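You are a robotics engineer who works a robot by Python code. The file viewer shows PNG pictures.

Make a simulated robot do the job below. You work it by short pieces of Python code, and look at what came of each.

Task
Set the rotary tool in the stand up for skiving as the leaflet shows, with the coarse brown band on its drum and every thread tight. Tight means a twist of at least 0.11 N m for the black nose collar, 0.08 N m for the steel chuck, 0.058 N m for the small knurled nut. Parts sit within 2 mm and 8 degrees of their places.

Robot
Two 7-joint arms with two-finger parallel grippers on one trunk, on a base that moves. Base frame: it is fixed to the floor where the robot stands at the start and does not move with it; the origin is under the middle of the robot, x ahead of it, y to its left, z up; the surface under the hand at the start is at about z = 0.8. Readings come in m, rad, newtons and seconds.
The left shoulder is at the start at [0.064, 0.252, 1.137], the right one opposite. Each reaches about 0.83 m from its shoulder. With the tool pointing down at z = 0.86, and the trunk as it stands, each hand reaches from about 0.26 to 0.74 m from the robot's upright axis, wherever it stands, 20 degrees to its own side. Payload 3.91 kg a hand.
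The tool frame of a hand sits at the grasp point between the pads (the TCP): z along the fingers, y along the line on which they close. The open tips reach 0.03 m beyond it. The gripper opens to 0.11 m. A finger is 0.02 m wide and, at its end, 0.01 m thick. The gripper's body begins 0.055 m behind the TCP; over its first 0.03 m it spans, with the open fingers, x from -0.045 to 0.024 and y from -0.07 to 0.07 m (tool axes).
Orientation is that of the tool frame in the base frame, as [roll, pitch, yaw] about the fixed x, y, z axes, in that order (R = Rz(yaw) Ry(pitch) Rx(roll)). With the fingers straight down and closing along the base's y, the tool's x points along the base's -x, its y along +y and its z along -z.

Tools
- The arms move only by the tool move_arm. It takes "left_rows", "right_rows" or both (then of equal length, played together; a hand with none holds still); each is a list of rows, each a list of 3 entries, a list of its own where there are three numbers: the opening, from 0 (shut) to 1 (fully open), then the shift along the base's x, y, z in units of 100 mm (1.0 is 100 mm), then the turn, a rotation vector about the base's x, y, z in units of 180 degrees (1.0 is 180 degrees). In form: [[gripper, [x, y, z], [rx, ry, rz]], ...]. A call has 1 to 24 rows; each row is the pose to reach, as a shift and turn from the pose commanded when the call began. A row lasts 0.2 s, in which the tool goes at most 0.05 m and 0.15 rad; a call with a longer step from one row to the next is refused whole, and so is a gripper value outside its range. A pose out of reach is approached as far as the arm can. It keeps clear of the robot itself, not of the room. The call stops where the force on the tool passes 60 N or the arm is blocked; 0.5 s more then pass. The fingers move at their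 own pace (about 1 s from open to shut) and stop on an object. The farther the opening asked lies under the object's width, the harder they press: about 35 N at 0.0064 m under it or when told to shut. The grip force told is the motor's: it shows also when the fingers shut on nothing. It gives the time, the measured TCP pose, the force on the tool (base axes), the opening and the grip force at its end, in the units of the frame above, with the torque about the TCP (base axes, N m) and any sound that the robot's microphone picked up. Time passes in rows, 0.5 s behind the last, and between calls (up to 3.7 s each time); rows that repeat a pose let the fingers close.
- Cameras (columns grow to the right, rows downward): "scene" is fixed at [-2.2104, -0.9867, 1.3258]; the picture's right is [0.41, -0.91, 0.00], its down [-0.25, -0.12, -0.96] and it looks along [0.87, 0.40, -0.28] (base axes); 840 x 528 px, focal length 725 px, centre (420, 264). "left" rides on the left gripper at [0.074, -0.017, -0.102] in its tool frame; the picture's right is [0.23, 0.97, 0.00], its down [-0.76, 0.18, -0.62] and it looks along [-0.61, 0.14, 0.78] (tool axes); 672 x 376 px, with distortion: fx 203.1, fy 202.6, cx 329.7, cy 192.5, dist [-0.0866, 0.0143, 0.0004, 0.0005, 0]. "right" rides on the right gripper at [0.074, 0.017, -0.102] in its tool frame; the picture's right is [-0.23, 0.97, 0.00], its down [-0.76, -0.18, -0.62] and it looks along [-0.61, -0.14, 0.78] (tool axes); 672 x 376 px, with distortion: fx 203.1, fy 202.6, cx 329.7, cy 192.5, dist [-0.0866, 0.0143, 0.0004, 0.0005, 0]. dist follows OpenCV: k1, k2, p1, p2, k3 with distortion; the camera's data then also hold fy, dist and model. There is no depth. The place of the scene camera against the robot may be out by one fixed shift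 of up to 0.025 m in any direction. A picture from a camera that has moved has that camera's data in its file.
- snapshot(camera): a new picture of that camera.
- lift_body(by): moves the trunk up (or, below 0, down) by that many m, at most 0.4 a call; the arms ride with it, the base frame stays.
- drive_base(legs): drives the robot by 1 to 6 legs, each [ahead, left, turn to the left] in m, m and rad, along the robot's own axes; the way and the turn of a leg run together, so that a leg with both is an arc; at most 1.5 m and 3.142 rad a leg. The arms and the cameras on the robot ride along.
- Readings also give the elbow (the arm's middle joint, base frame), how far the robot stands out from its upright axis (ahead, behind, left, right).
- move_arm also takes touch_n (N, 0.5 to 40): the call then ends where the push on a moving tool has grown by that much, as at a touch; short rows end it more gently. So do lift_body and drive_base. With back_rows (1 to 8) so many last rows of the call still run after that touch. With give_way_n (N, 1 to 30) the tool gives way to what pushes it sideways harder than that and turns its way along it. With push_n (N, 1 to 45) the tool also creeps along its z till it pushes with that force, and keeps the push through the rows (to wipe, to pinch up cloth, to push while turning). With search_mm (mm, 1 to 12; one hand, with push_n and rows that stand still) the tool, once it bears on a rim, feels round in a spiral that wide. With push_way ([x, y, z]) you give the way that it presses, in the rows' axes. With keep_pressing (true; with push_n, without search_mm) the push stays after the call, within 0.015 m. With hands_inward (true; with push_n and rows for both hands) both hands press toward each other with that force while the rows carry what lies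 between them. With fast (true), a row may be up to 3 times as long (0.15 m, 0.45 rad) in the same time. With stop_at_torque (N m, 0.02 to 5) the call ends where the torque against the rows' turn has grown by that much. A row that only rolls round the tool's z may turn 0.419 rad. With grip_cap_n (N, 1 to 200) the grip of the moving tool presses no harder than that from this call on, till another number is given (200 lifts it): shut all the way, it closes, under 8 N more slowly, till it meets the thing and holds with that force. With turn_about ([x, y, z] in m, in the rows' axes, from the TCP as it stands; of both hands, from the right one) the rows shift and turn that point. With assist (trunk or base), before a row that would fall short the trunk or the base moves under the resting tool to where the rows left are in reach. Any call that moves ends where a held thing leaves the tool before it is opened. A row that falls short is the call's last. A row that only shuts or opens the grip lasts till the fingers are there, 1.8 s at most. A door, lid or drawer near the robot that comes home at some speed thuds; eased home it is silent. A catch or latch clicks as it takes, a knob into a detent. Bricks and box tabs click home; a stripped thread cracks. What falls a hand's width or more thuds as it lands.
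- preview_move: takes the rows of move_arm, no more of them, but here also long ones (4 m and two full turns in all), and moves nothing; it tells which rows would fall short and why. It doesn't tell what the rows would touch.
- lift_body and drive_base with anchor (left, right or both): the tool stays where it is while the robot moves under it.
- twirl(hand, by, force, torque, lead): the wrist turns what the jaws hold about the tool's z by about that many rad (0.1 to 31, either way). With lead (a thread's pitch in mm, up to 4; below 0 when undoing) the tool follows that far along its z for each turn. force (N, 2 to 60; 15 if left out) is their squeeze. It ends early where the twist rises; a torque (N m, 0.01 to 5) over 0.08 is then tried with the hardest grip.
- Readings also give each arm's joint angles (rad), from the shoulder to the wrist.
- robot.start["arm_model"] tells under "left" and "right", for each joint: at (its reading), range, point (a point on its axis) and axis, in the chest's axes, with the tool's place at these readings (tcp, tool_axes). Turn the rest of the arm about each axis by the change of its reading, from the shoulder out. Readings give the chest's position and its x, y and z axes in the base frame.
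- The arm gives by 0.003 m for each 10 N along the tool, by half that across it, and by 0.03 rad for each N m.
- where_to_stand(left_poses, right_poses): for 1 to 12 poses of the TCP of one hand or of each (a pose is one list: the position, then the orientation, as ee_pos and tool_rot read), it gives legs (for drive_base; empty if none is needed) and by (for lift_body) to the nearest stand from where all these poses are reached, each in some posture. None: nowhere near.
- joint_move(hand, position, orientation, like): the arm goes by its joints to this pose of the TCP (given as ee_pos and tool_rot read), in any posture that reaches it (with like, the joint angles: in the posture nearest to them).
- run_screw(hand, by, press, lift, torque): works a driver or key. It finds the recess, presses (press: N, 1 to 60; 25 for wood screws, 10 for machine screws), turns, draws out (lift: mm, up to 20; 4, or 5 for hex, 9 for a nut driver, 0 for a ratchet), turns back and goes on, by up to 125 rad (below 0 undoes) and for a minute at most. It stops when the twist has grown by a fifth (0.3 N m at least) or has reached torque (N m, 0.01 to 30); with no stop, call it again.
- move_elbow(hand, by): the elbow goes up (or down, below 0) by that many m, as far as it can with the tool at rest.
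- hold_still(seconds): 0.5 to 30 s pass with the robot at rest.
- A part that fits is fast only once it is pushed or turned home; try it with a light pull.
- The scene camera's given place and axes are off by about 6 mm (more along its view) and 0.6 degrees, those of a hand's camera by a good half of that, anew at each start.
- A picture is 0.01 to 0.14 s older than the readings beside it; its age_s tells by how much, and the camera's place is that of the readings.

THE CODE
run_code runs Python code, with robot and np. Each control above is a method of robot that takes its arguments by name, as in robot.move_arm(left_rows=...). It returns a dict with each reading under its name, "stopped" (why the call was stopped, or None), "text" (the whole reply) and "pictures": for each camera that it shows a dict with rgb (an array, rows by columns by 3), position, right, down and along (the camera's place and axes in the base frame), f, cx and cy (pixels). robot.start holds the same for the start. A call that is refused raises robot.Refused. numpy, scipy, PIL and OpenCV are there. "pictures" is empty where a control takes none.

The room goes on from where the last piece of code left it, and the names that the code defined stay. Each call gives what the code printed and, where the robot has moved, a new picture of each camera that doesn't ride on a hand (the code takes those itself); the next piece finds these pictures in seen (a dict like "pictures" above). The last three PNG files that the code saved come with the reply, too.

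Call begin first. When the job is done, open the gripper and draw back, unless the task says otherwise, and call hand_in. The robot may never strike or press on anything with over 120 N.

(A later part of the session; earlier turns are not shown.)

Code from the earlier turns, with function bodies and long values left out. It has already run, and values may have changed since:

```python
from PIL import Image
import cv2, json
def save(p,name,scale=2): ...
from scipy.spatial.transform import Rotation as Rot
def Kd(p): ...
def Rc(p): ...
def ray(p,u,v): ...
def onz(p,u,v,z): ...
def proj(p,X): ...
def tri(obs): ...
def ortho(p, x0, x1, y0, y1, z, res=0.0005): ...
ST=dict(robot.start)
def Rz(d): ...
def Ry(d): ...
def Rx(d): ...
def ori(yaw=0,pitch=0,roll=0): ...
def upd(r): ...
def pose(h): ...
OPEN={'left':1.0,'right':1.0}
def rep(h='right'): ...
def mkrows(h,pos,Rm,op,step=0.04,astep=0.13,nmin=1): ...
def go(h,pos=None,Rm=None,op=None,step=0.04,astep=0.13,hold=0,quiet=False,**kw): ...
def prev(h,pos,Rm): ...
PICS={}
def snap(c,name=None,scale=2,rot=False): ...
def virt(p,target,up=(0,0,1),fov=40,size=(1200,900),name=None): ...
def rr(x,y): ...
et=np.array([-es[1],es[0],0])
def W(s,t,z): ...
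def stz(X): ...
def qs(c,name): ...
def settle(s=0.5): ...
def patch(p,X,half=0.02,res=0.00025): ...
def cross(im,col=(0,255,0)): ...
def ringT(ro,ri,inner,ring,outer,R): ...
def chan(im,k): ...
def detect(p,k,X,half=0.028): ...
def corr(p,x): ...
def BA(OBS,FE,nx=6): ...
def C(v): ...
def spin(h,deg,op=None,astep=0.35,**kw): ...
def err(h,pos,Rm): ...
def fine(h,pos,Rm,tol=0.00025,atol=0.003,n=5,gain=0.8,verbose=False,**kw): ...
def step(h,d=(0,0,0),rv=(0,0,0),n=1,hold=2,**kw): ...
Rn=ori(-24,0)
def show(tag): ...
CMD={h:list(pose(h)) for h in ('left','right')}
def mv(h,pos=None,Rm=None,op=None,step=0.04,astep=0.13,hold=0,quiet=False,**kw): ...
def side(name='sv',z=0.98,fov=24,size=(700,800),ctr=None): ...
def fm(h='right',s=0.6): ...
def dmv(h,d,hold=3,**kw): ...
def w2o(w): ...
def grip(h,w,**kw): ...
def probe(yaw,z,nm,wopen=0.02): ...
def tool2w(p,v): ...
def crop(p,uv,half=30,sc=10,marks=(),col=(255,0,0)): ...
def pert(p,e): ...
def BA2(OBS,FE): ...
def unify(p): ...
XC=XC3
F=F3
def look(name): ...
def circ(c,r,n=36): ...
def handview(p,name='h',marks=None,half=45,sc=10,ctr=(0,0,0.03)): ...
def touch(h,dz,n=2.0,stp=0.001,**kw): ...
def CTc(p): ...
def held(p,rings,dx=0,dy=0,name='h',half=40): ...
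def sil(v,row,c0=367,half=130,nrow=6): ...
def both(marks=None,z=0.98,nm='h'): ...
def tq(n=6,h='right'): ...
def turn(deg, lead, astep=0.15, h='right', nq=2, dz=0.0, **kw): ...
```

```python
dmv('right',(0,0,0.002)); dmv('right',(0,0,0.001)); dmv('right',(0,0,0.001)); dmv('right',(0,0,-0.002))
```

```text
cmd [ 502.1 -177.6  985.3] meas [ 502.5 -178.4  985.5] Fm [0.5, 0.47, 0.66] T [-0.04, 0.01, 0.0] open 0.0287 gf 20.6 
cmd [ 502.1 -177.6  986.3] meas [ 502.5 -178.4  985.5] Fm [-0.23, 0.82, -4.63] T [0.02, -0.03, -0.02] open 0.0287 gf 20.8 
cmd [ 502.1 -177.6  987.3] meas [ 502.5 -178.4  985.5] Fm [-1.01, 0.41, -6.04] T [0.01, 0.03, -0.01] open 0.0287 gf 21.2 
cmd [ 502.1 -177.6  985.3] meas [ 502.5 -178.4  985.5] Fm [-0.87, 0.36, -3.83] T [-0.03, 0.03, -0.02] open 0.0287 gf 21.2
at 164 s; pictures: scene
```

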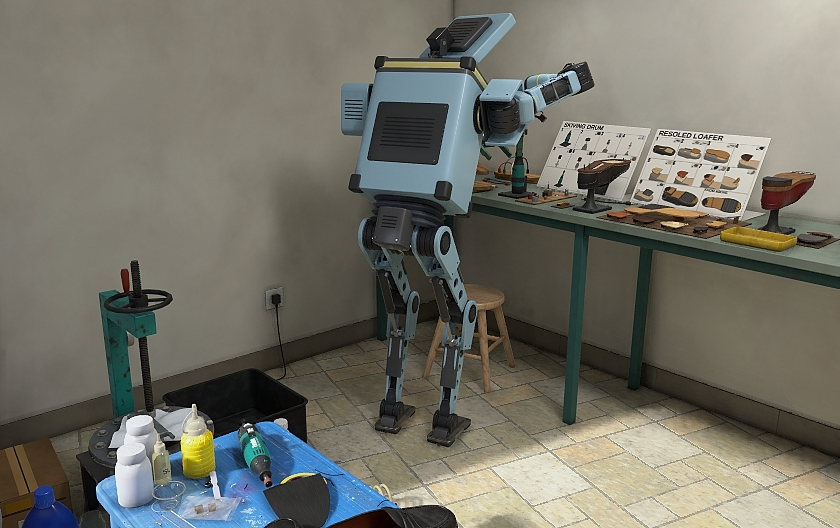

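```python
def back(deg,wopen,h='right'):
    grip(h,wopen)
    p0,Ra=CMD[h]; a=np.radians(deg); n=int(np.ceil(abs(a)/0.3))
    rows=[[OPEN[h],[0,0,0],[0,0,float(a/np.pi*(i+1)/n)]] for i in range(n)]
    r=upd(robot.move_arm(**{h+'_rows':rows}))
    CMD[h]=[p0,Rz(deg)@Ra]
    if r['stopped']: print('STOP',r['stopped'])
def shut(cap,h='right'):
    grip(h,0.0,grip_cap_n=cap); f=fm(h,0.8)
    print('shut: open',ST[h+'_opening'],'gf',ST[h+'_gripper_force'],'F',f,'j7',ST[h+'_joint angles'][6],'meas',np.round(pose(h)[0]*1000,1)); return f
back(135,0.037); back(135,0.037)
shut(7)
for i in range(6):
    r,T,Fm=turn(45,2.0,astep=0.1,stop_at_torque=0.08)
    if r['stopped'] or np.abs(Fm).max()>10 or T[2]>0.06: break
v=both()
```

```text
shut: open 0.0283 gf 10.3 F [ 0.27 -0.02  0.12] j7 -2.414 meas [ 501.6 -177.3  986.1]
turned 45.0 cmdz 985.1 meas [ 503.4 -177.3  986.8] F [-0.1  0.3  0.1] T [ 0.02   0.    -0.015] 0.03 j7 -1.627 open 0.0283 gf 9.5  
turned 45.0 cmdz 984.8 meas [ 503.4 -177.2  986.6] F [-0.  -0.3 -0.1] T [ 0.01 -0.03 -0.01] 0.02 j7 -0.85 open 0.0283 gf 9.4  
turned 45.0 cmdz 984.6 meas [ 503.5 -177.2  986.3] F [ 0.1 -0.  -0.2] T [ 0.015 -0.01  -0.02 ] 0.0 j7 -0.075 open 0.0283 gf 9.5  
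turned 45.0 cmdz 984.3 meas [ 502.9 -177.7  985.5] F [-0.3 -0.2  0. ] T [ 0.01  0.02 -0.01] 0.0 j7 0.696 open 0.0283 gf 9.5  
turned 45.0 cmdz 984.1 meas [ 502.9 -177.8  985.2] F [-1.   0.4 -0.2] T [ 0.02  -0.035 -0.02 ] -0.03 j7 1.477 open 0.0283 gf 9.3  
turned 45.0 cmdz 983.8 meas [ 502.8 -178.   985.1] F [-0.7  0.2  0.1] T [ 0.01   0.005 -0.025] 0.02 j7 2.26 open 0.0283 gf 10.1
at 189 s; pictures: scene, h.png
```

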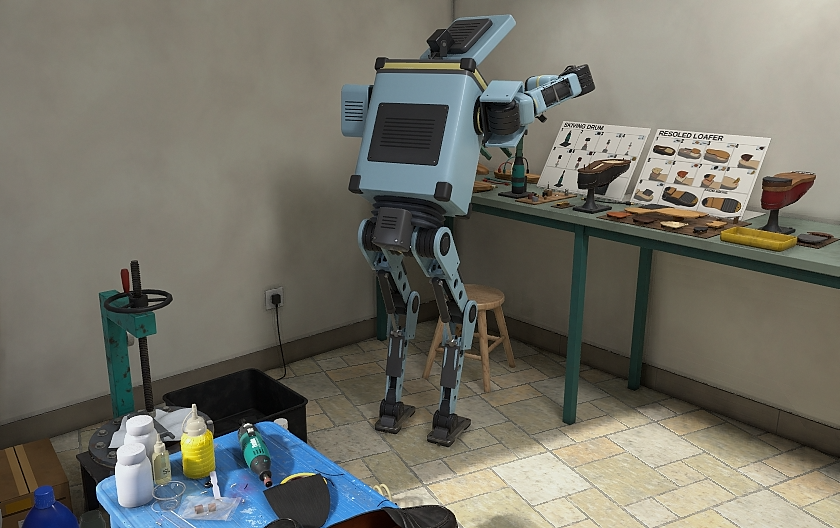

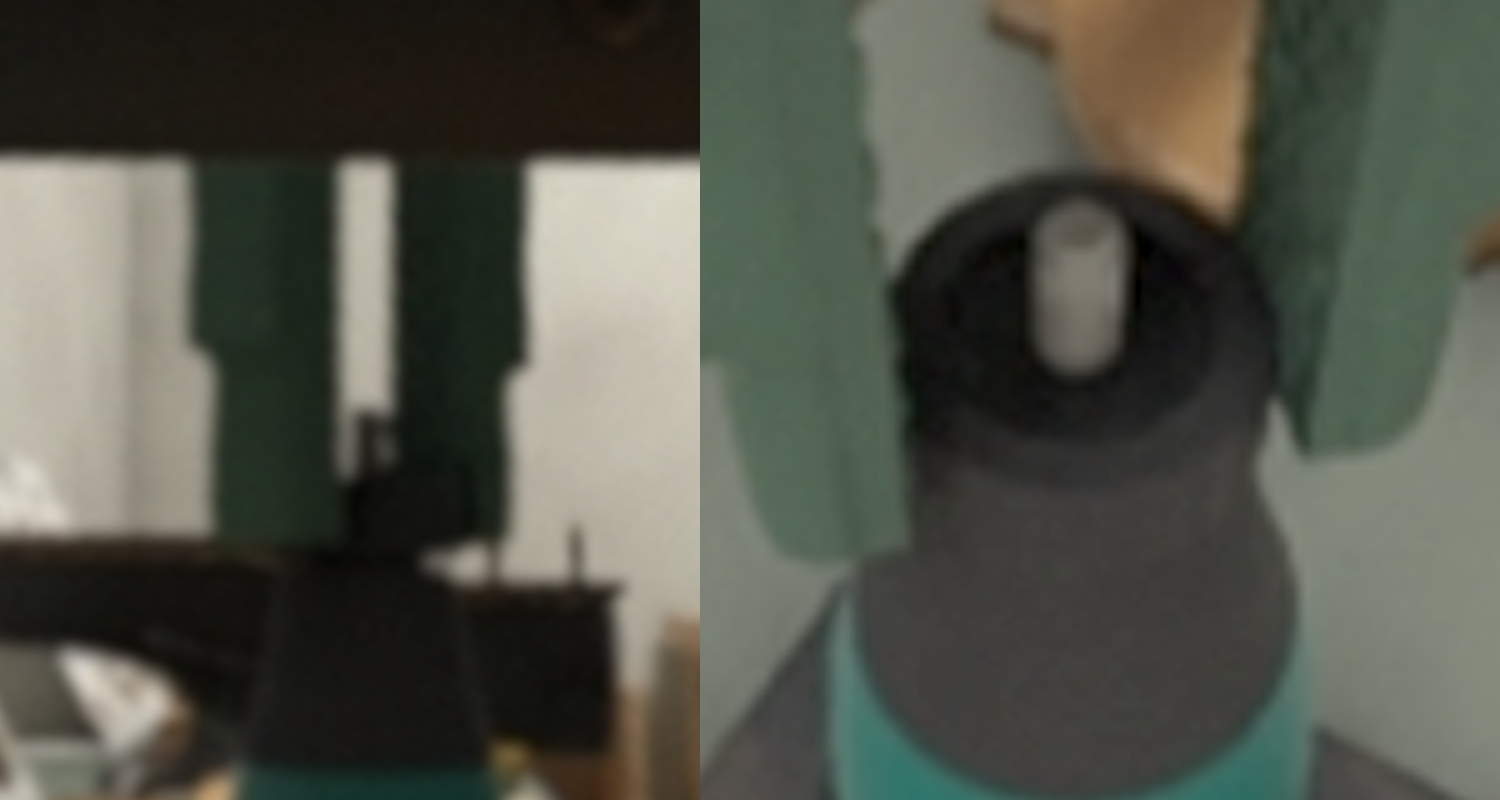

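```python
def stroke(wopen,cap,lead,tstop=0.08,tmean=0.05,n=6,astep=0.1,deg=45):
    j=ST['right_joint angles'][6]; b=np.degrees(j+2.45)
    if b>20:
        back(b/2,wopen); back(b/2,wopen)
    shut(cap)
    for i in range(n):
        r,T,Fm=turn(deg,lead,astep=astep,stop_at_torque=tstop)
        if r['stopped'] or np.abs(Fm).max()>10 or T[2]>tmean: return True
    return False
for k in range(2):
    if stroke(0.037,7,2.0): break
v=both()
```

```text
shut: open 0.0296 gf 5.0 F [-0.28 -0.52 -0.14] j7 -2.402 meas [ 501.2 -178.6  986.3]
turned 45.0 cmdz 983.6 meas [ 501.2 -178.1  986.1] F [-0.1  0.4  0.1] T [ 0.     0.005 -0.045] 0.0 j7 -1.618 open 0.0296 gf 4.9  
turned 45.0 cmdz 983.3 meas [ 501.4 -177.3  985.2] F [-0.1 -0.4 -0.3] T [ 0.01  -0.03  -0.005] 0.04 j7 -0.845 open 0.0295 gf 4.6  
turned 45.0 cmdz 983.1 meas [ 502.  -177.3  984.6] F [-0.2  0.5  0. ] T [-0.005  0.005 -0.01 ] -0.03 j7 -0.065 open 0.0291 gf 5.7  
turned 45.0 cmdz 982.8 meas [ 502.  -177.3  984.3] F [ 0.5 -0.3  2.6] T [ 0.03   0.035 -0.04 ] -0.01 j7 0.712 open 0.0291 gf 6.0  
turned 42.6 cmdz 982.6 meas [ 503.  -177.6  984.4] F [-0.1 -0.2  0.2] T [-0.02  0.03 -0.06] -0.06 j7 1.445 open 0.0282 gf 6.9 stopped in row 8 (right hand): the torque grew by the amount asked; the commanded pose is now the measured one
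at 212 s; pictures: scene, h.png
```

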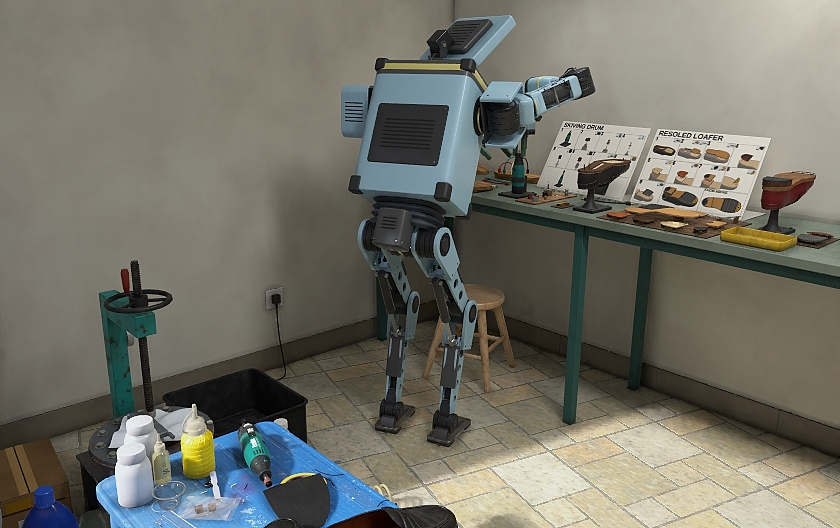

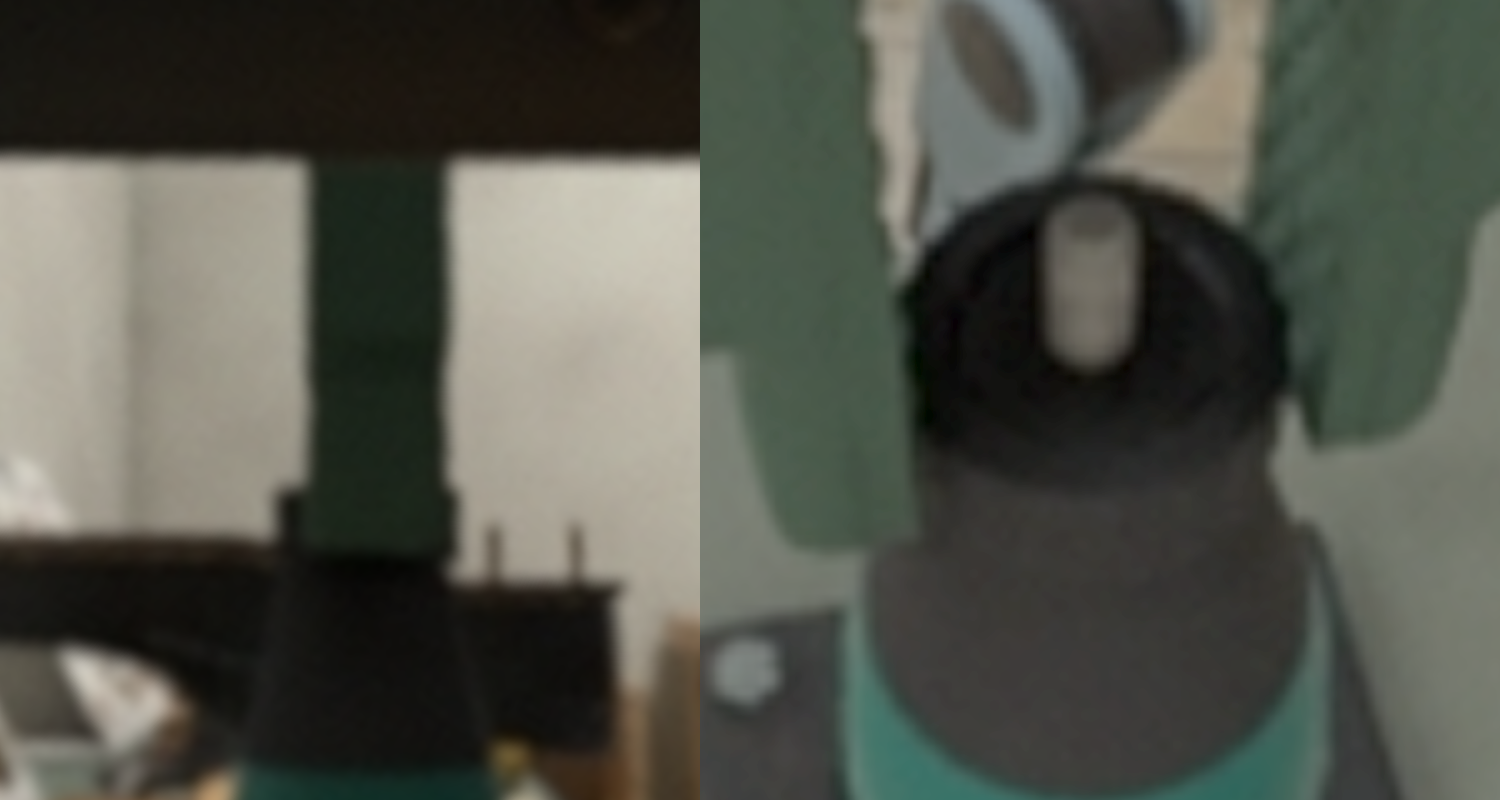

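```python
CMD['right']=list(pose('right'))
grip('right',0.037)
print('free',tq(10))
yawnow=np.degrees(ST['right_tool_rot'][2])-180
AX=np.array([0.5022,-0.1775])
mv('right',[AX[0],AX[1],0.9835],ori(-204))
back(90,0.037); back(90,0.037)
print('free',tq(10))
shut(12)
print('held',tq(6))
for i in range(8):
    r,T,Fm=turn(3,0,astep=0.02,nq=6)
    if abs(T[2])>0.10: break
```

```text
free (array([-0.007, -0.002,  0.006]), array([ 0.018,  0.019, -0.046]))
right t 218.3 p [ 0.5016 -0.178   0.9829] rot [ 3.14   0.002 -0.413] F [0.0, -0.1, -0.1] T [-0.02, 0.0, 0.0] open 0.0376 gf 0.1 stop None
free (array([-0.003, -0.002,  0.003]), array([-0.016, -0.025,  0.017]))
shut: open 0.0283 gf 10.0 F [ 0.41 -0.28  0.02] j7 -1.625 meas [ 500.5 -178.   983.9]
held (array([ 0.0283, -0.0083,  0.015 ]), array([ 0.12 ,  0.15 , -0.165]))
turned 3.0 cmdz 983.5 meas [ 500.6 -178.   983.9] F [-0.1 -0.1  0.2] T [-0.01   0.002  0.098] 0.08 j7 -1.576 open 0.0283 gf 9.9  
turned 3.0 cmdz 983.5 meas [ 500.7 -177.9  983.9] F [-1.2  2.7  0.1] T [-0.003  0.053  0.112] 0.12 j7 -1.527 open 0.0284 gf 9.7
at 240 s; pictures: scene
```

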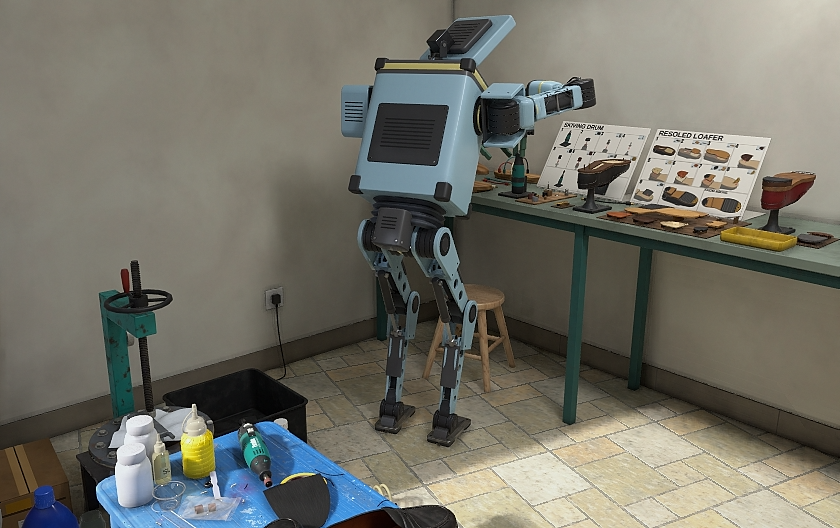

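```python
shut(22)
print(tq(6))
for i in range(8):
    r,T,Fm=turn(2,0,astep=0.02,nq=8)
    if abs(T[2])>0.155: break
```

```text
shut: open 0.0282 gf 19.8 F [-1.58  2.13 -0.06] j7 -1.531 meas [ 500.8 -178.   983.9]
(array([0.07  , 0.04  , 0.0833]), array([-1.1767,  2.4717, -0.1333]))
turned 2.0 cmdz 983.5 meas [ 500.8 -177.8  983.9] F [-1.   2.4 -0. ] T [0.041 0.112 0.13 ] 0.16 j7 -1.492 open 0.0282 gf 19.5  
turned 2.0 cmdz 983.5 meas [ 500.9 -177.8  983.9] F [-1.2  2.9  0. ] T [0.03  0.046 0.149] 0.16 j7 -1.464 open 0.0282 gf 20.5  
turned 2.0 cmdz 983.5 meas [ 500.9 -177.9  983.9] F [-1.3  2.9  0. ] T [ 0.129 -0.048  0.143] 0.16 j7 -1.426 open 0.0282 gf 20.0  
turned 2.0 cmdz 983.5 meas [ 500.9 -177.8  983.9] F [ 0.1  0.1 -0.1] T [ 0.01  -0.001  0.181] 0.17 j7 -1.393 open 0.0282 gf 19.9
at 263 s; pictures: scene
```

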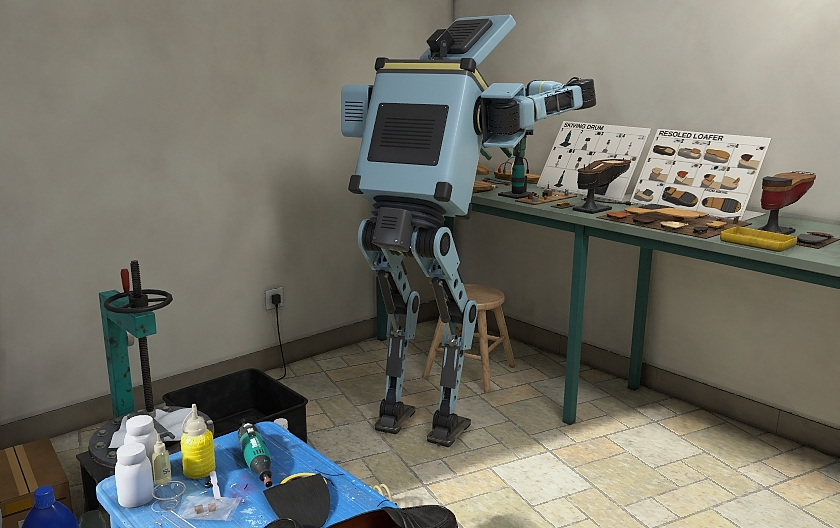

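```python
print(tq(10)); print(ST['text'][-400:])
grip('right',0.04)
mv('right',[AX[0],AX[1],1.03],Rn,step=0.02,hold=1)
v=both()
for k in ('chuck',):
    ims=[]
    for vv in ['b4','c1','c2','c3','k1']:
        p=corr(PICS[vv],XC); c=F['chuck']
        m=np.vstack([circ(c,0.0055,16),circ([c[0],c[1],0.817],0.007,16),circ([c[0],c[1],0.805],0.007,16)])
        ims.append(crop(p,proj(p,c-[0,0,0.012]),18,11,marks=proj(p,m)))
    Image.fromarray(np.hstack(ims)).save('m.png')
```

```text
(array([ 0.001, -0.002,  0.154]), array([ 0.215, -0.083, -0.051]))
pening: 0.0282
right_gripper_force: 20.2
right_joint angles: [-0.852, 2.471, 1.354, 1.801, -1.391, 1.471, -1.393]
right_elbow: [0.3364, -0.4377, 1.2005]
trunk travel left (down, up): [-0.398, 0.116]
robot x, y, heading: [0.0013, 0.0016, 0.003]
stands out: [0.69, 0.291, 0.346, 0.507]
chest position: [0.0466, 0.001, 1.1449]
chest axes: [[0.8922, 0.0, -0.4516], [0.0, 1.0, 0.0], [0.4516, 0.0, 0.8922]]
right t 269.7 p [ 0.5004 -0.1767  1.0293] rot [3.14  0.    2.728] F [0.4, 0.2, 0.0] T [-0.03, 0.03, -0.02] open 0.0398 gf 0.1 stop None
at 270 s; pictures: scene, h.png, m.png
```

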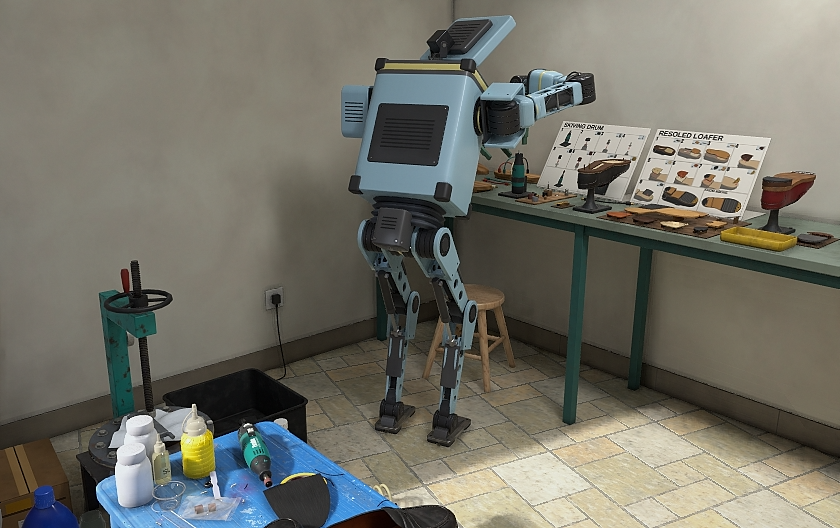

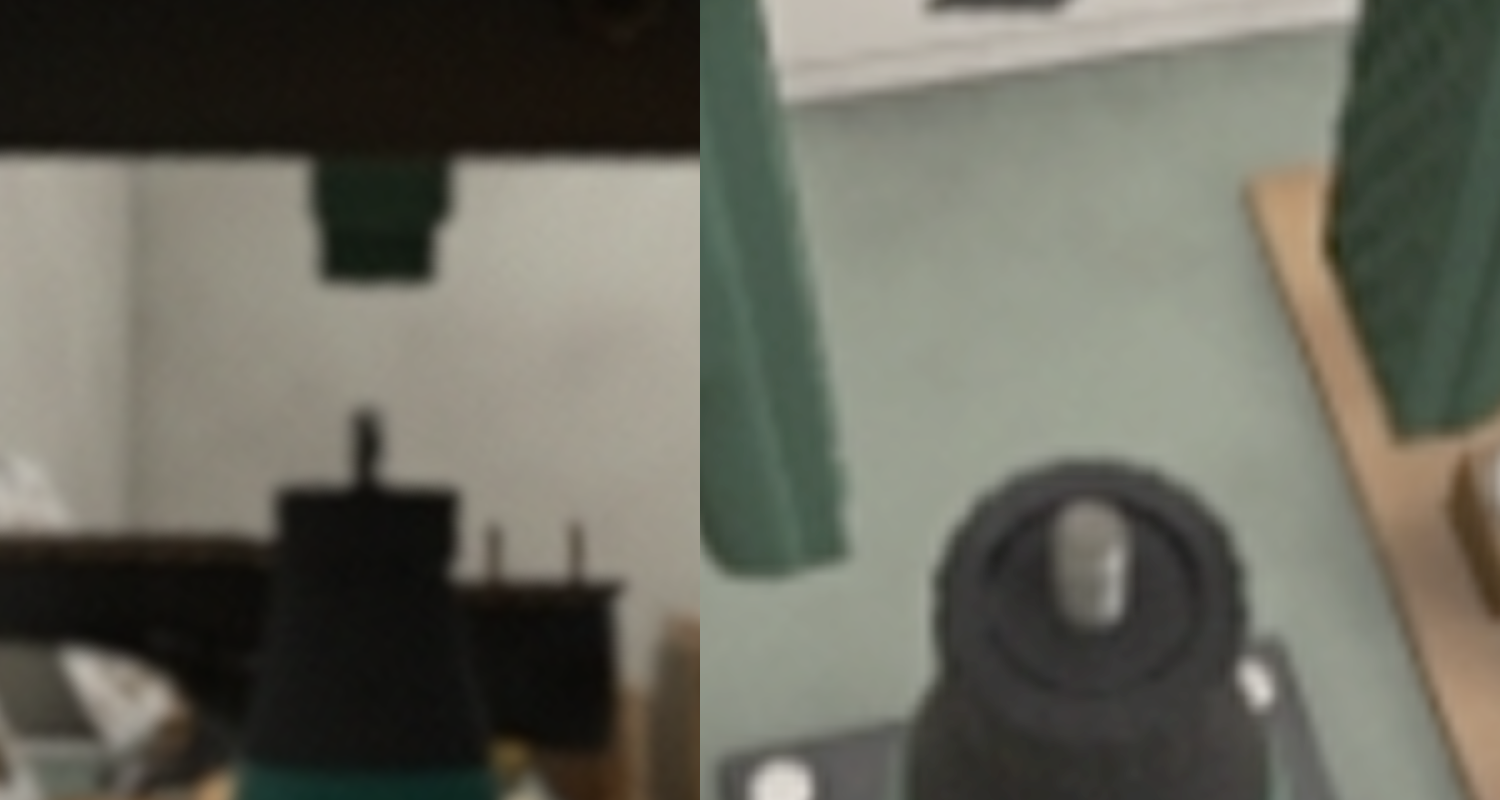

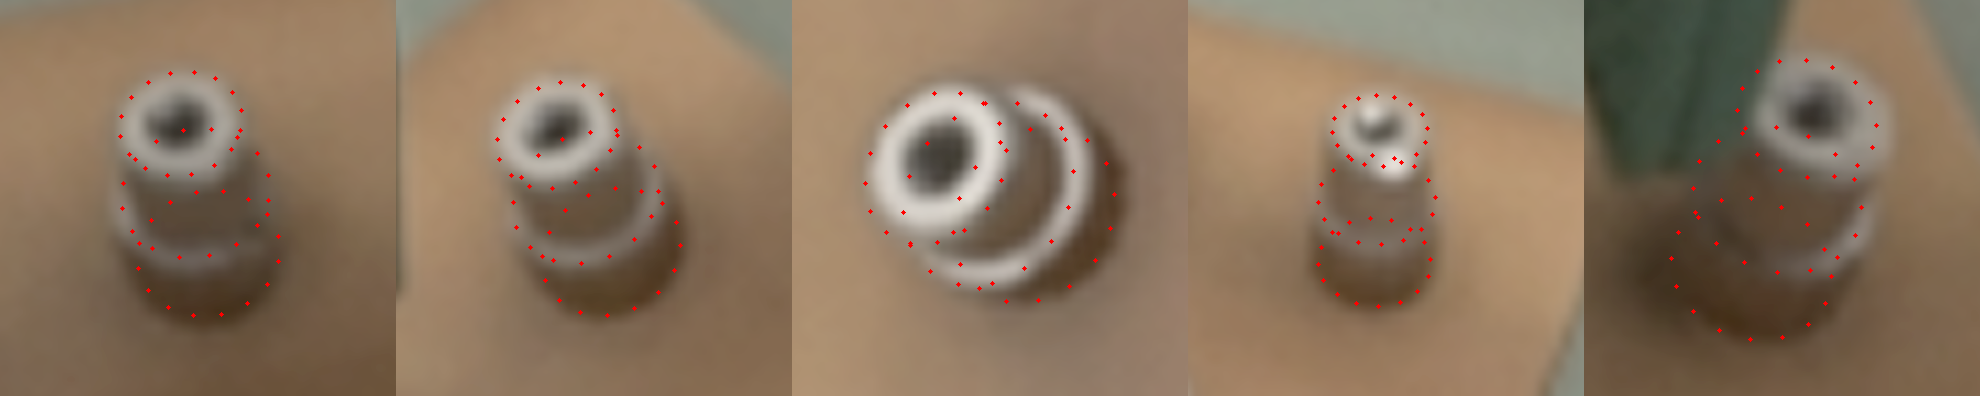

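```python
def resync(h='right',n=6,amp=0.006):
    p0,Rm=CMD[h][0].copy(),CMD[h][1].copy(); D=[];V=[]
    for i in range(n):
        a=2*np.pi*i/max(n-1,1)
        off=np.array([amp*np.cos(a),amp*np.sin(a),amp*(1+(i%2))]) if i<n-1 else np.zeros(3)
        mv(h,p0+off,Rz(1.0*(-1)**i if i<n-1 else 0)@Rm,hold=1,quiet=True)
        d,rv=err(h,*CMD[h]); D.append(-d); V.append(-rv)
    d=np.mean(D,0); rv=np.mean(V,0); print('resync mm',np.round(d*1000,2),'sd',np.round(np.std(D,0)*1000,2),'mrad',np.round(rv*1000,1))
    CMD[h]=[CMD[h][0]+d,Rot.from_rotvec(rv).as_matrix()@CMD[h][1]]
resync(n=8)
ch=F['chuck']
grip('right',0.028,grip_cap_n=200)
mv('right',[ch[0],ch[1],1.03],Rn,quiet=True)
mv('right',[ch[0],ch[1],0.875],Rn,hold=2)
p=look('k6')
def chm(c): return np.vstack([circ(c,0.006,24),circ(c,0.0022,12),circ([c[0],c[1],0.816],0.0075,24),circ([c[0],c[1],0.805],0.0075,24)])
handview(p,marks=chm(ch));
```

```text
resync mm [-1.76  0.7   0.18] sd [0.6  0.53 0.67] mrad [-2.5 -1.5  6.5]
right t 278.5 p [ 0.5607 -0.3574  0.8756] rot [-3.141  0.001  2.721] F [0.2, 0.0, 0.4] T [-0.03, -0.03, 0.0] open 0.0279 gf 0.0 stop None
at 278 s; pictures: scene, h.png
```

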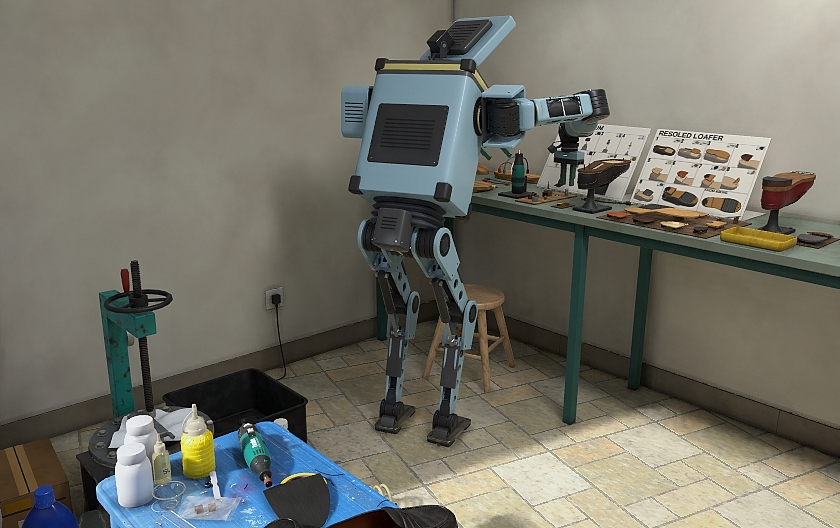

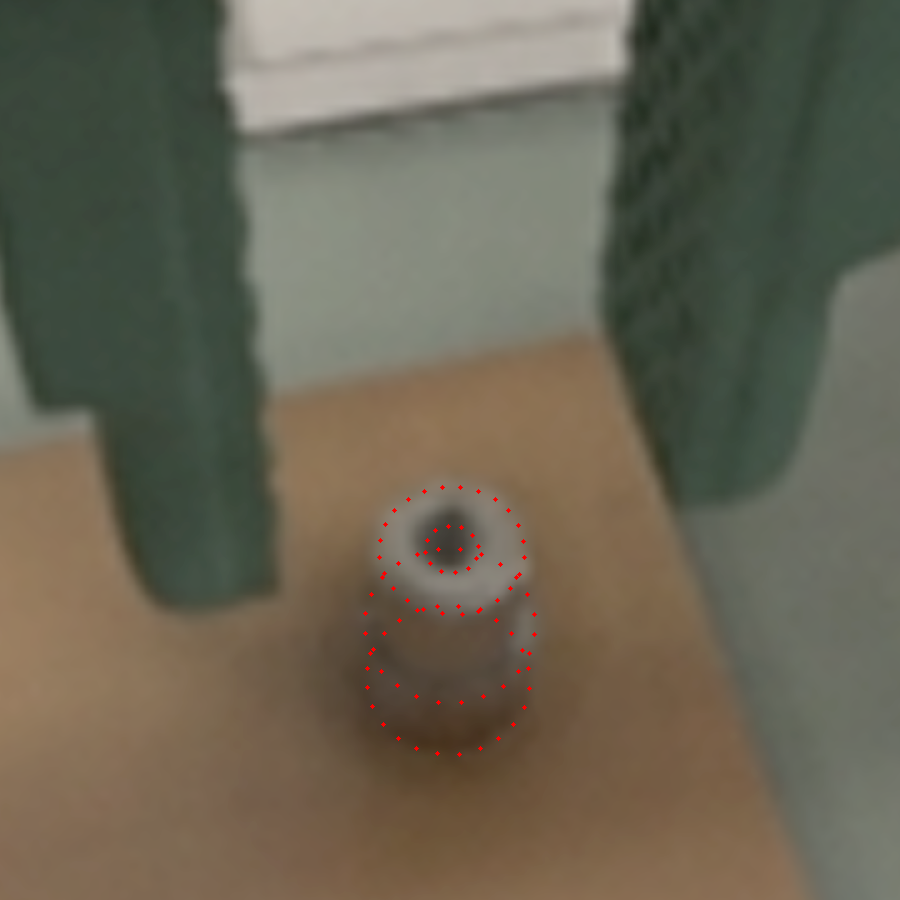

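```python
mv('right',[ch[0],ch[1],0.838],Rn,step=0.008,hold=2,touch_n=4)
pa=look('k7')
shut(20)
zg=0.5*(pose('right')[0][2]+CMD['right'][0][2]); pb=look('k8')
mv('right',CMD['right'][0]+[0,0,0.035],step=0.01,hold=1)
pc=look('k9')
zb=zg-0.805; print(zb)
rings=[(0.0075,zb),(0.0075,zb-0.011),(0.006,zb-0.0245),(0.0022,zb-0.0245)]
Image.fromarray(np.hstack([held(q,rings,name=None,half=30) for q in (pa,pb,pc)])).save('h.png')
```

```text
right t 280.5 p [ 0.5593 -0.3577  0.838 ] rot [-3.141  0.001  2.721] F [0.7, -0.1, 0.2] T [-0.02, 0.01, -0.01] open 0.0279 gf 0.1 stop None
shut: open 0.0155 gf 20.7 F [-0.2  0.1  0.1] j7 -2.166 meas [ 559.4 -357.6  837.7]
right t 283.8 p [ 0.5602 -0.3588  0.8719] rot [-3.141  0.001  2.721] F [0.3, -0.4, 0.4] T [-0.01, -0.02, -0.02] open 0.0155 gf 20.7 stop None
0.032849999999999935
at 284 s; pictures: scene, h.png
```

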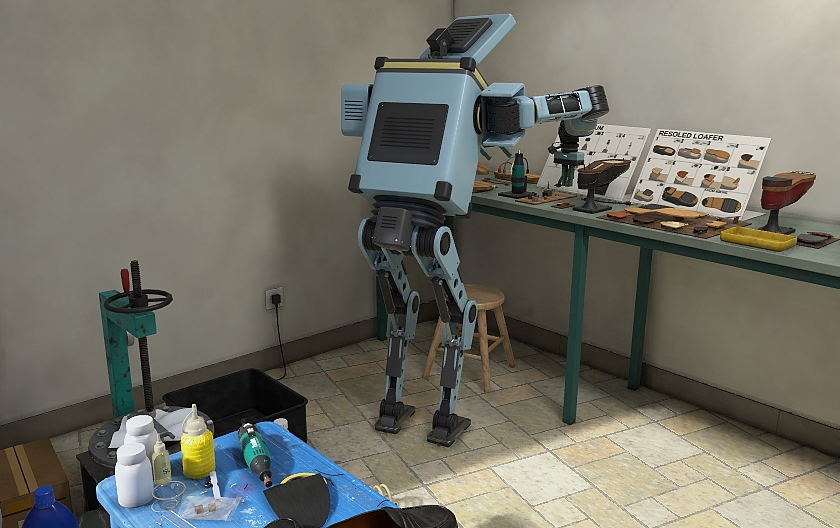

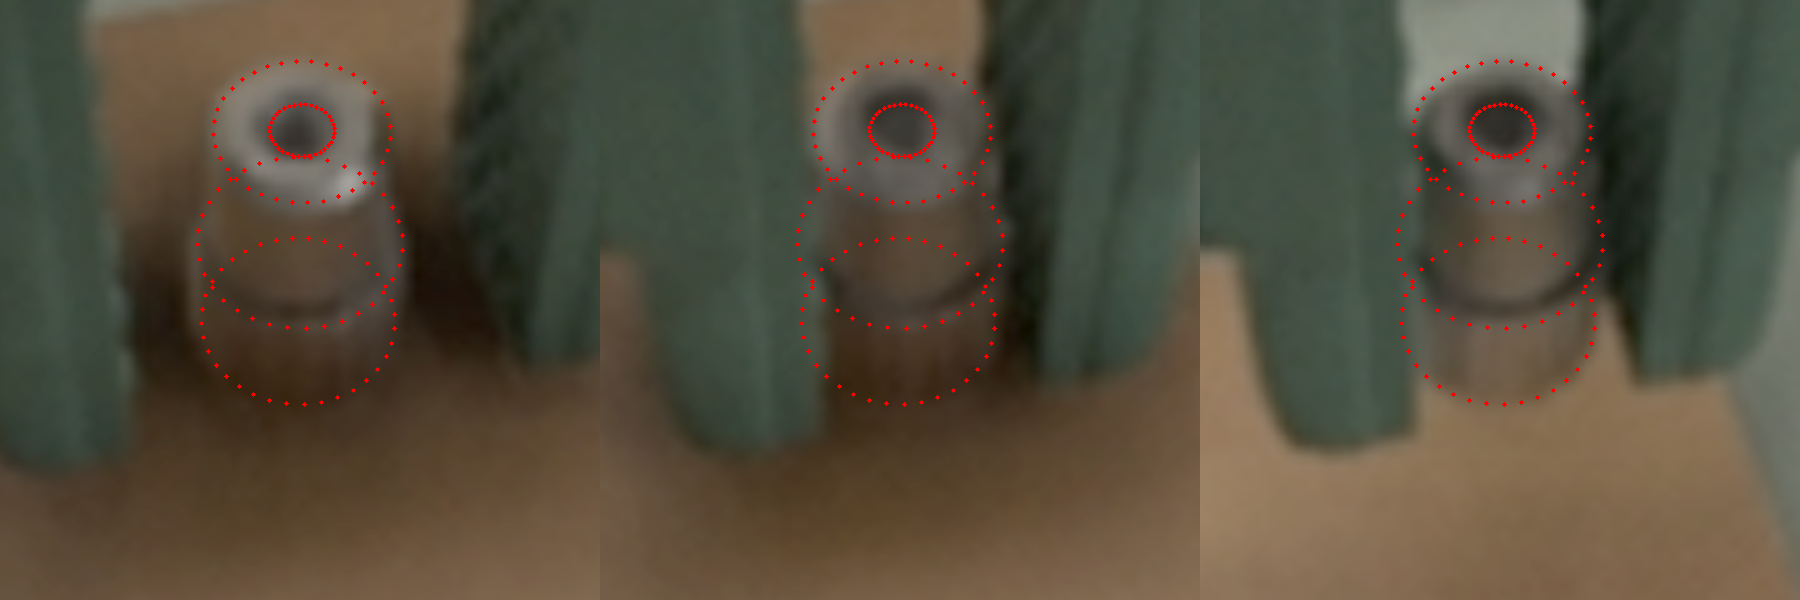

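```python
def both2(rings=(),wrings=(),z=0.98,nm='h',half=40):
    # rings: (r, tool z) on the tool axis ; wrings: (r, world z) on the tool axis as well, to compare with the target
    v=side(None,z=z); p=look('k'); zz=0.5*(pose('right')[0][2]+CMD['right'][0][2])
    c=held(p,list(rings)+[(r,zz-w) for r,w in wrings],name=None,half=half)
    if c.shape[0]!=800: c=cv2.resize(c,(800,800),interpolation=cv2.INTER_CUBIC)
    Image.fromarray(np.hstack([v['rgb'],c])).save(nm+'.png'); return v
AX=np.array([0.5022,-0.1774])
mv('right',[CMD['right'][0][0],CMD['right'][0][1],1.045],Rn,quiet=True)
mv('right',[AX[0],AX[1],1.045],Rn,quiet=True)
mv('right',[AX[0],AX[1],1.0135],Rn,step=0.01,hold=2)
v=both2(rings=[(0.008,zb)],wrings=[(0.0148,0.962),(0.0098,0.962)])
print(sil(v,440),sil(v,510),sil(v,300),sil(v,375,nrow=3))
```

```text
right t 288.1 p [ 0.5027 -0.1773  1.0128] rot [-3.139  0.001  2.721] F [0.0, 0.3, -0.3] T [0.01, 0.01, 0.0] open 0.0155 gf 21.0 stop None
(np.float64(367.1), np.float64(28.8)) (np.float64(366.9), np.float64(182.3)) (np.float64(366.4), np.float64(134.0)) (np.float64(367.8), np.float64(111.7))
at 288 s; pictures: scene, h.png
```

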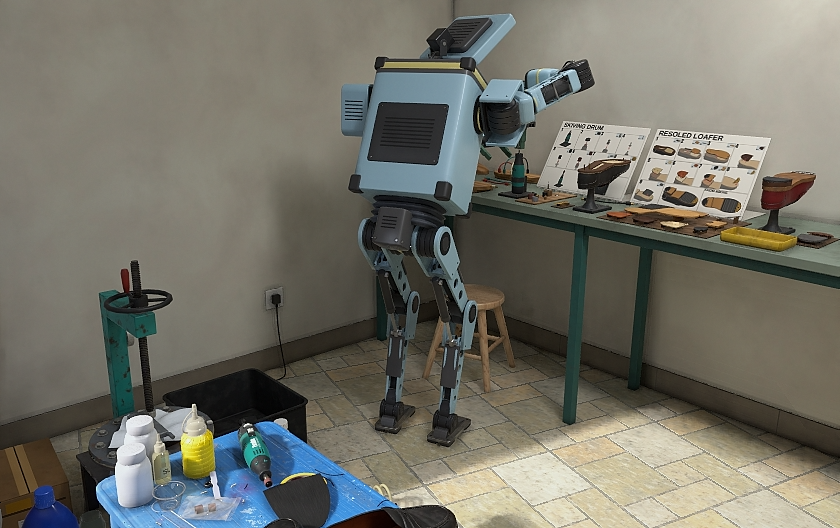

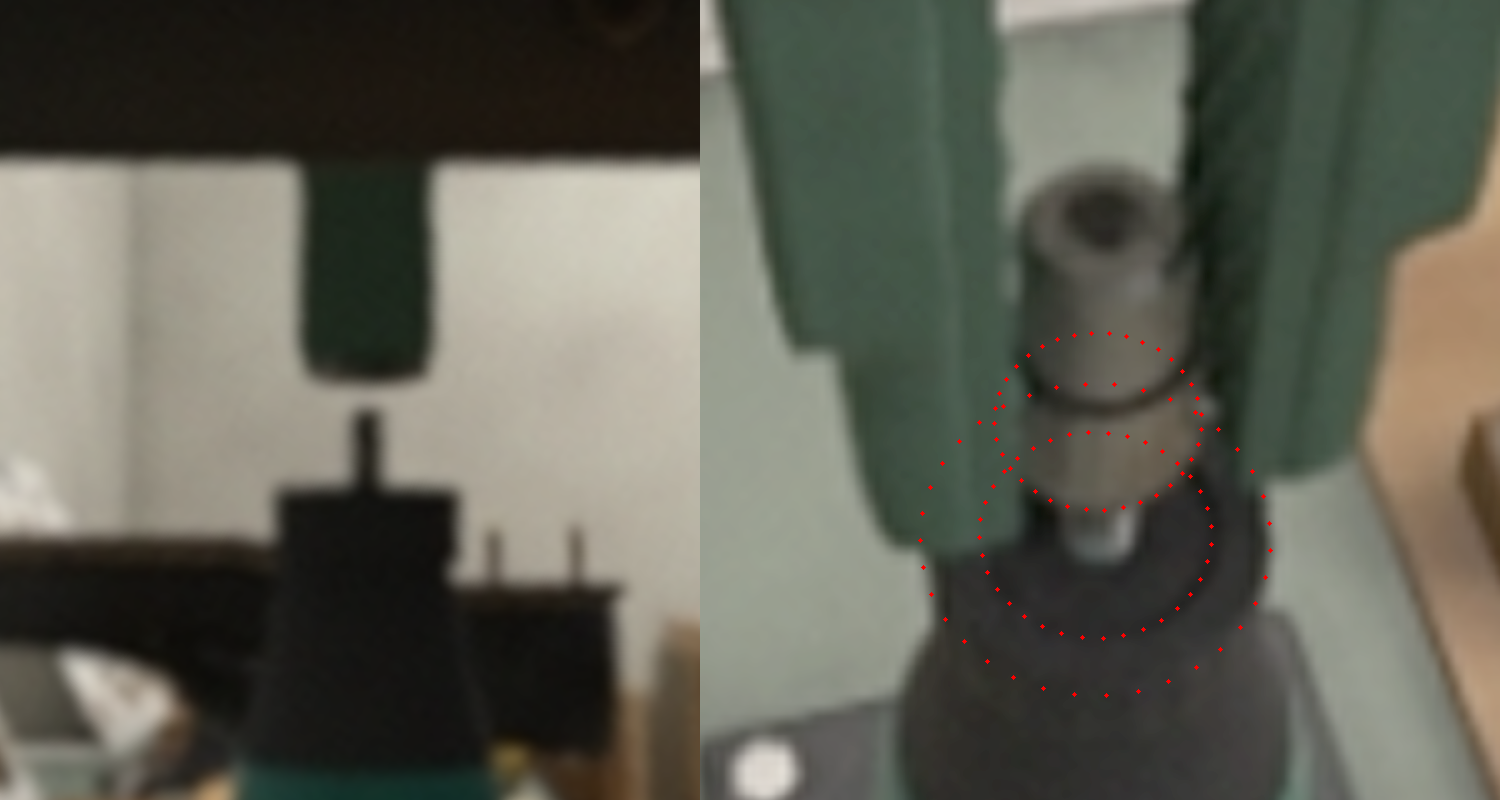

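```python
def lower(n,dz=0.0008,fmax=3.0):
    for i in range(n):
        r=dmv('right',(0,0,-dz))
        f=np.array(r['right_mean force'])
        if f[2]>fmax or np.hypot(f[0],f[1])>6 or r['stopped']: return f
lower(24)
v=both2(rings=[(0.008,zb)],wrings=[(0.0148,0.962),(0.0098,0.962)])
print(sil(v,510),sil(v,300))
```

```text
cmd [ 502.2 -177.4 1012.7] meas [ 502.6 -177.2 1012.9] Fm [-0.04, 0.36, -0.41] T [-0.01, 0.01, -0.01] open 0.0155 gf 20.4 
cmd [ 502.2 -177.4 1011.9] meas [ 501.9 -176.  1011.6] Fm [-0.1, 0.1, -0.07] T [0.0, 0.0, 0.02] open 0.0155 gf 20.4 
cmd [ 502.2 -177.4 1011.1] meas [ 502.9 -177.3 1010.7] Fm [-0.35, 0.08, -0.39] T [-0.02, -0.02, 0.01] open 0.0155 gf 20.4 
cmd [ 502.2 -177.4 1010.3] meas [ 502.9 -177.3 1010.7] Fm [-0.14, 0.2, -0.36] T [0.01, 0.0, -0.02] open 0.0155 gf 20.9 
cmd [ 502.2 -177.4 1009.5] meas [ 501.9 -178.  1009.3] Fm [0.13, -0.03, 0.03] T [-0.03, 0.02, -0.03] open 0.0155 gf 20.8 
cmd [ 502.2 -177.4 1008.7] meas [ 501.7 -176.4 1008.6] Fm [-0.02, 0.0, -0.22] T [-0.03, 0.01, 0.03] open 0.0155 gf 20.3 
cmd [ 502.2 -177.4 1007.9] meas [ 502.2 -176.9 1007.1] Fm [0.43, -0.23, -0.21] T [0.01, -0.01, 0.01] open 0.0155 gf 20.7 
cmd [ 502.2 -177.4 1007.1] meas [ 502.2 -176.9 1007.2] Fm [0.71, -0.14, -0.06] T [-0.01, -0.03, 0.04] open 0.0155 gf 20.6 
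cmd [ 502.2 -177.4 1006.3] meas [ 502.  -178.  1005.9] Fm [-0.32, 0.12, -0.31] T [0.01, -0.01, 0.01] open 0.0155 gf 20.0 
cmd [ 502.2 -177.4 1005.5] meas [ 501.2 -177.5 1004. ] Fm [-0.09, -0.04, -0.36] T [-0.02, -0.02, -0.03] open 0.0155 gf 20.0 
cmd [ 502.2 -177.4 1004.7] meas [ 502.3 -177.8 1005.2] Fm [0.24, 0.06, -0.16] T [-0.01, -0.01, -0.01] open 0.0154 gf 20.9 
cmd [ 502.2 -177.4 1003.9] meas [ 502.4 -177.8 1005.2] Fm [-0.01, 0.45, -0.4] T [-0.02, -0.02, 0.01] open 0.0154 gf 20.8 
cmd [ 502.2 -177.4 1003.1] meas [ 502.  -176.9 1002.2] Fm [0.35, -0.2, -0.03] T [0.0, -0.01, 0.01] open 0.0154 gf 20.6 
cmd [ 502.2 -177.4 1002.3] meas [ 501.9 -176.9 1001.1] Fm [0.51, -0.24, -0.4] T [-0.01, -0.02, -0.01] open 0.0154 gf 20.7 
cmd [ 502.2 -177.4 1001.5] meas [ 501.9 -177.  1001.1] Fm [0.12, -0.39, -0.38] T [-0.03, 0.0, 0.04] open 0.0154 gf 21.0 
cmd [ 502.2 -177.4 1000.7] meas [ 502.  -177.9 1000.3] Fm [0.31, -0.26, -0.21] T [-0.04, 0.0, -0.02] open 0.0154 gf 20.2 
cmd [ 502.2 -177.4  999.9] meas [ 502.  -177.9 1000.3] Fm [0.06, -0.12, 2.92] T [-0.07, 0.0, -0.03] open 0.0154 gf 20.8 
cmd [ 502.2 -177.4  999.1] meas [ 502.  -177.9 1000.3] Fm [0.13, -0.45, 4.65] T [-0.03, 0.08, 0.01] open 0.0154 gf 20.7 
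(np.float64(366.6), np.float64(181.0)) (np.float64(365.7), np.float64(130.2))
at 304 s; pictures: scene, h.png
```

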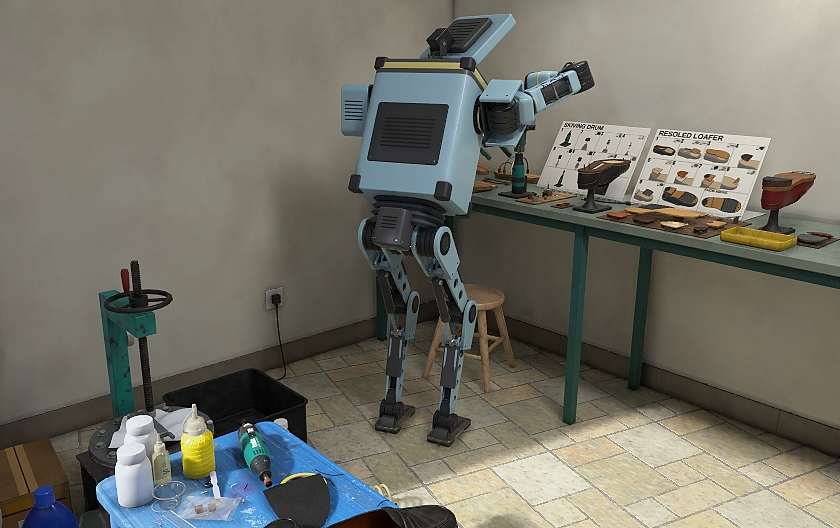

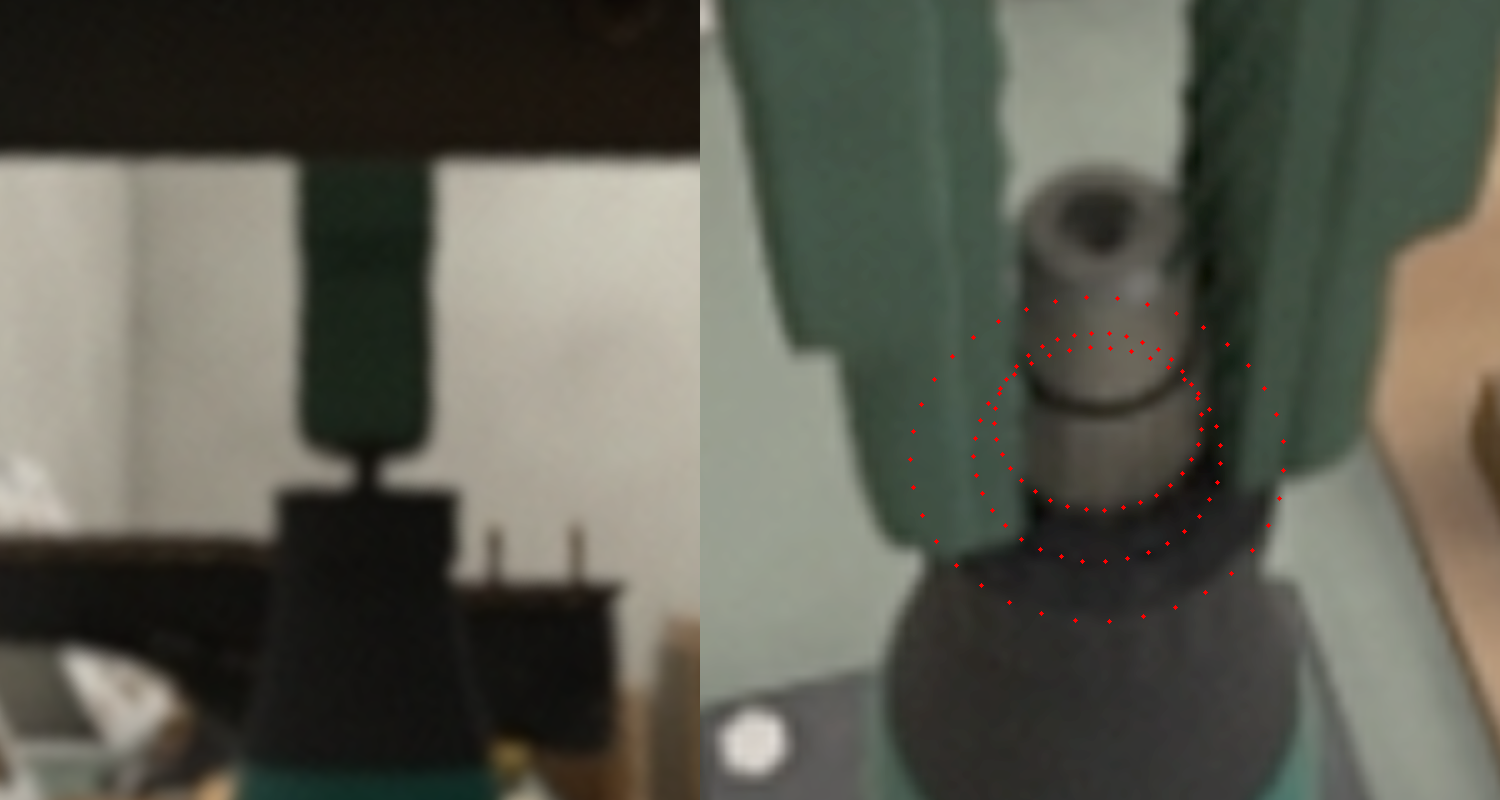

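```python
for i in range(5):
    r,T,Fm=turn(45,1.0,astep=0.1,stop_at_torque=0.07)
    if r['stopped'] or np.abs(Fm).max()>10 or T[2]>0.05: break
else:
    dmv('right',(0,0,0.0015)); dmv('right',(0,0,0.001)); dmv('right',(0,0,0.001)); dmv('right',(0,0,-0.002))
v=both2()
```

```text
turned 45.0 cmdz 999.0 meas [ 501.8 -178.  1000.2] F [ 0.5 -0.2  5. ] T [ 0.035  0.025 -0.005] 0.04 j7 -0.895 open 0.0154 gf 20.5  
turned 45.0 cmdz 998.9 meas [ 501.7 -178.  1000.1] F [-0.3 -0.3  3.1] T [0. 0. 0.] 0.03 j7 -0.11 open 0.0154 gf 20.2  
turned 45.0 cmdz 998.7 meas [ 501.7 -177.8  999.9] F [-2.1 -1.4  3.1] T [-0.035 -0.005 -0.015] 0.04 j7 0.67 open 0.0154 gf 21.0  
turned 45.0 cmdz 998.6 meas [ 501.5 -177.7  999.8] F [-0.6 -1.   3. ] T [-0.02   0.03   0.005] 0.01 j7 1.473 open 0.0154 gf 20.2  
turned 45.0 cmdz 998.5 meas [ 502.1 -177.9 1000.7] F [-0.  -0.   2.6] T [-0.045  0.01  -0.01 ] -0.01 j7 2.255 open 0.0154 gf 20.1  
cmd [ 502.2 -177.4 1000. ] meas [ 502.2 -177.9 1000.7] Fm [-0.9, 2.42, 0.22] T [0.01, 0.0, -0.03] open 0.0154 gf 20.3 
cmd [ 502.2 -177.4 1001. ] meas [ 502.2 -177.9 1000.7] Fm [-1.0, 2.96, -1.72] T [0.06, -0.04, 0.0] open 0.0154 gf 20.7 
cmd [ 502.2 -177.4 1002. ] meas [ 502.2 -178.  1000.7] Fm [-0.86, 3.22, -3.52] T [0.05, -0.03, 0.0] open 0.0154 gf 20.8 
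cmd [ 502.2 -177.4 1000. ] meas [ 502.1 -177.9 1000.7] Fm [0.07, 0.33, -0.29] T [-0.01, 0.02, -0.04] open 0.0154 gf 20.1 
Traceback (most recent call last):
  File "code46", line 7, in <module>
    v=both2()
  File "code44", line 5, in both2
    c=held(p,list(rings)+[(r,zz-w) for r,w in wrings],name=None,half=half)
  File "code30", line 10, in held
    q=CTc(p); m=np.vstack([circ((dx,dy,z),r) for r,z in rings])
                ~~~~~~~~~^^^^^^^^^^^^^^^^^^^^^^^^^^^^^^^^^^^^^^
ValueError: need at least one array to concatenate
at 323 s; pictures: scene
```

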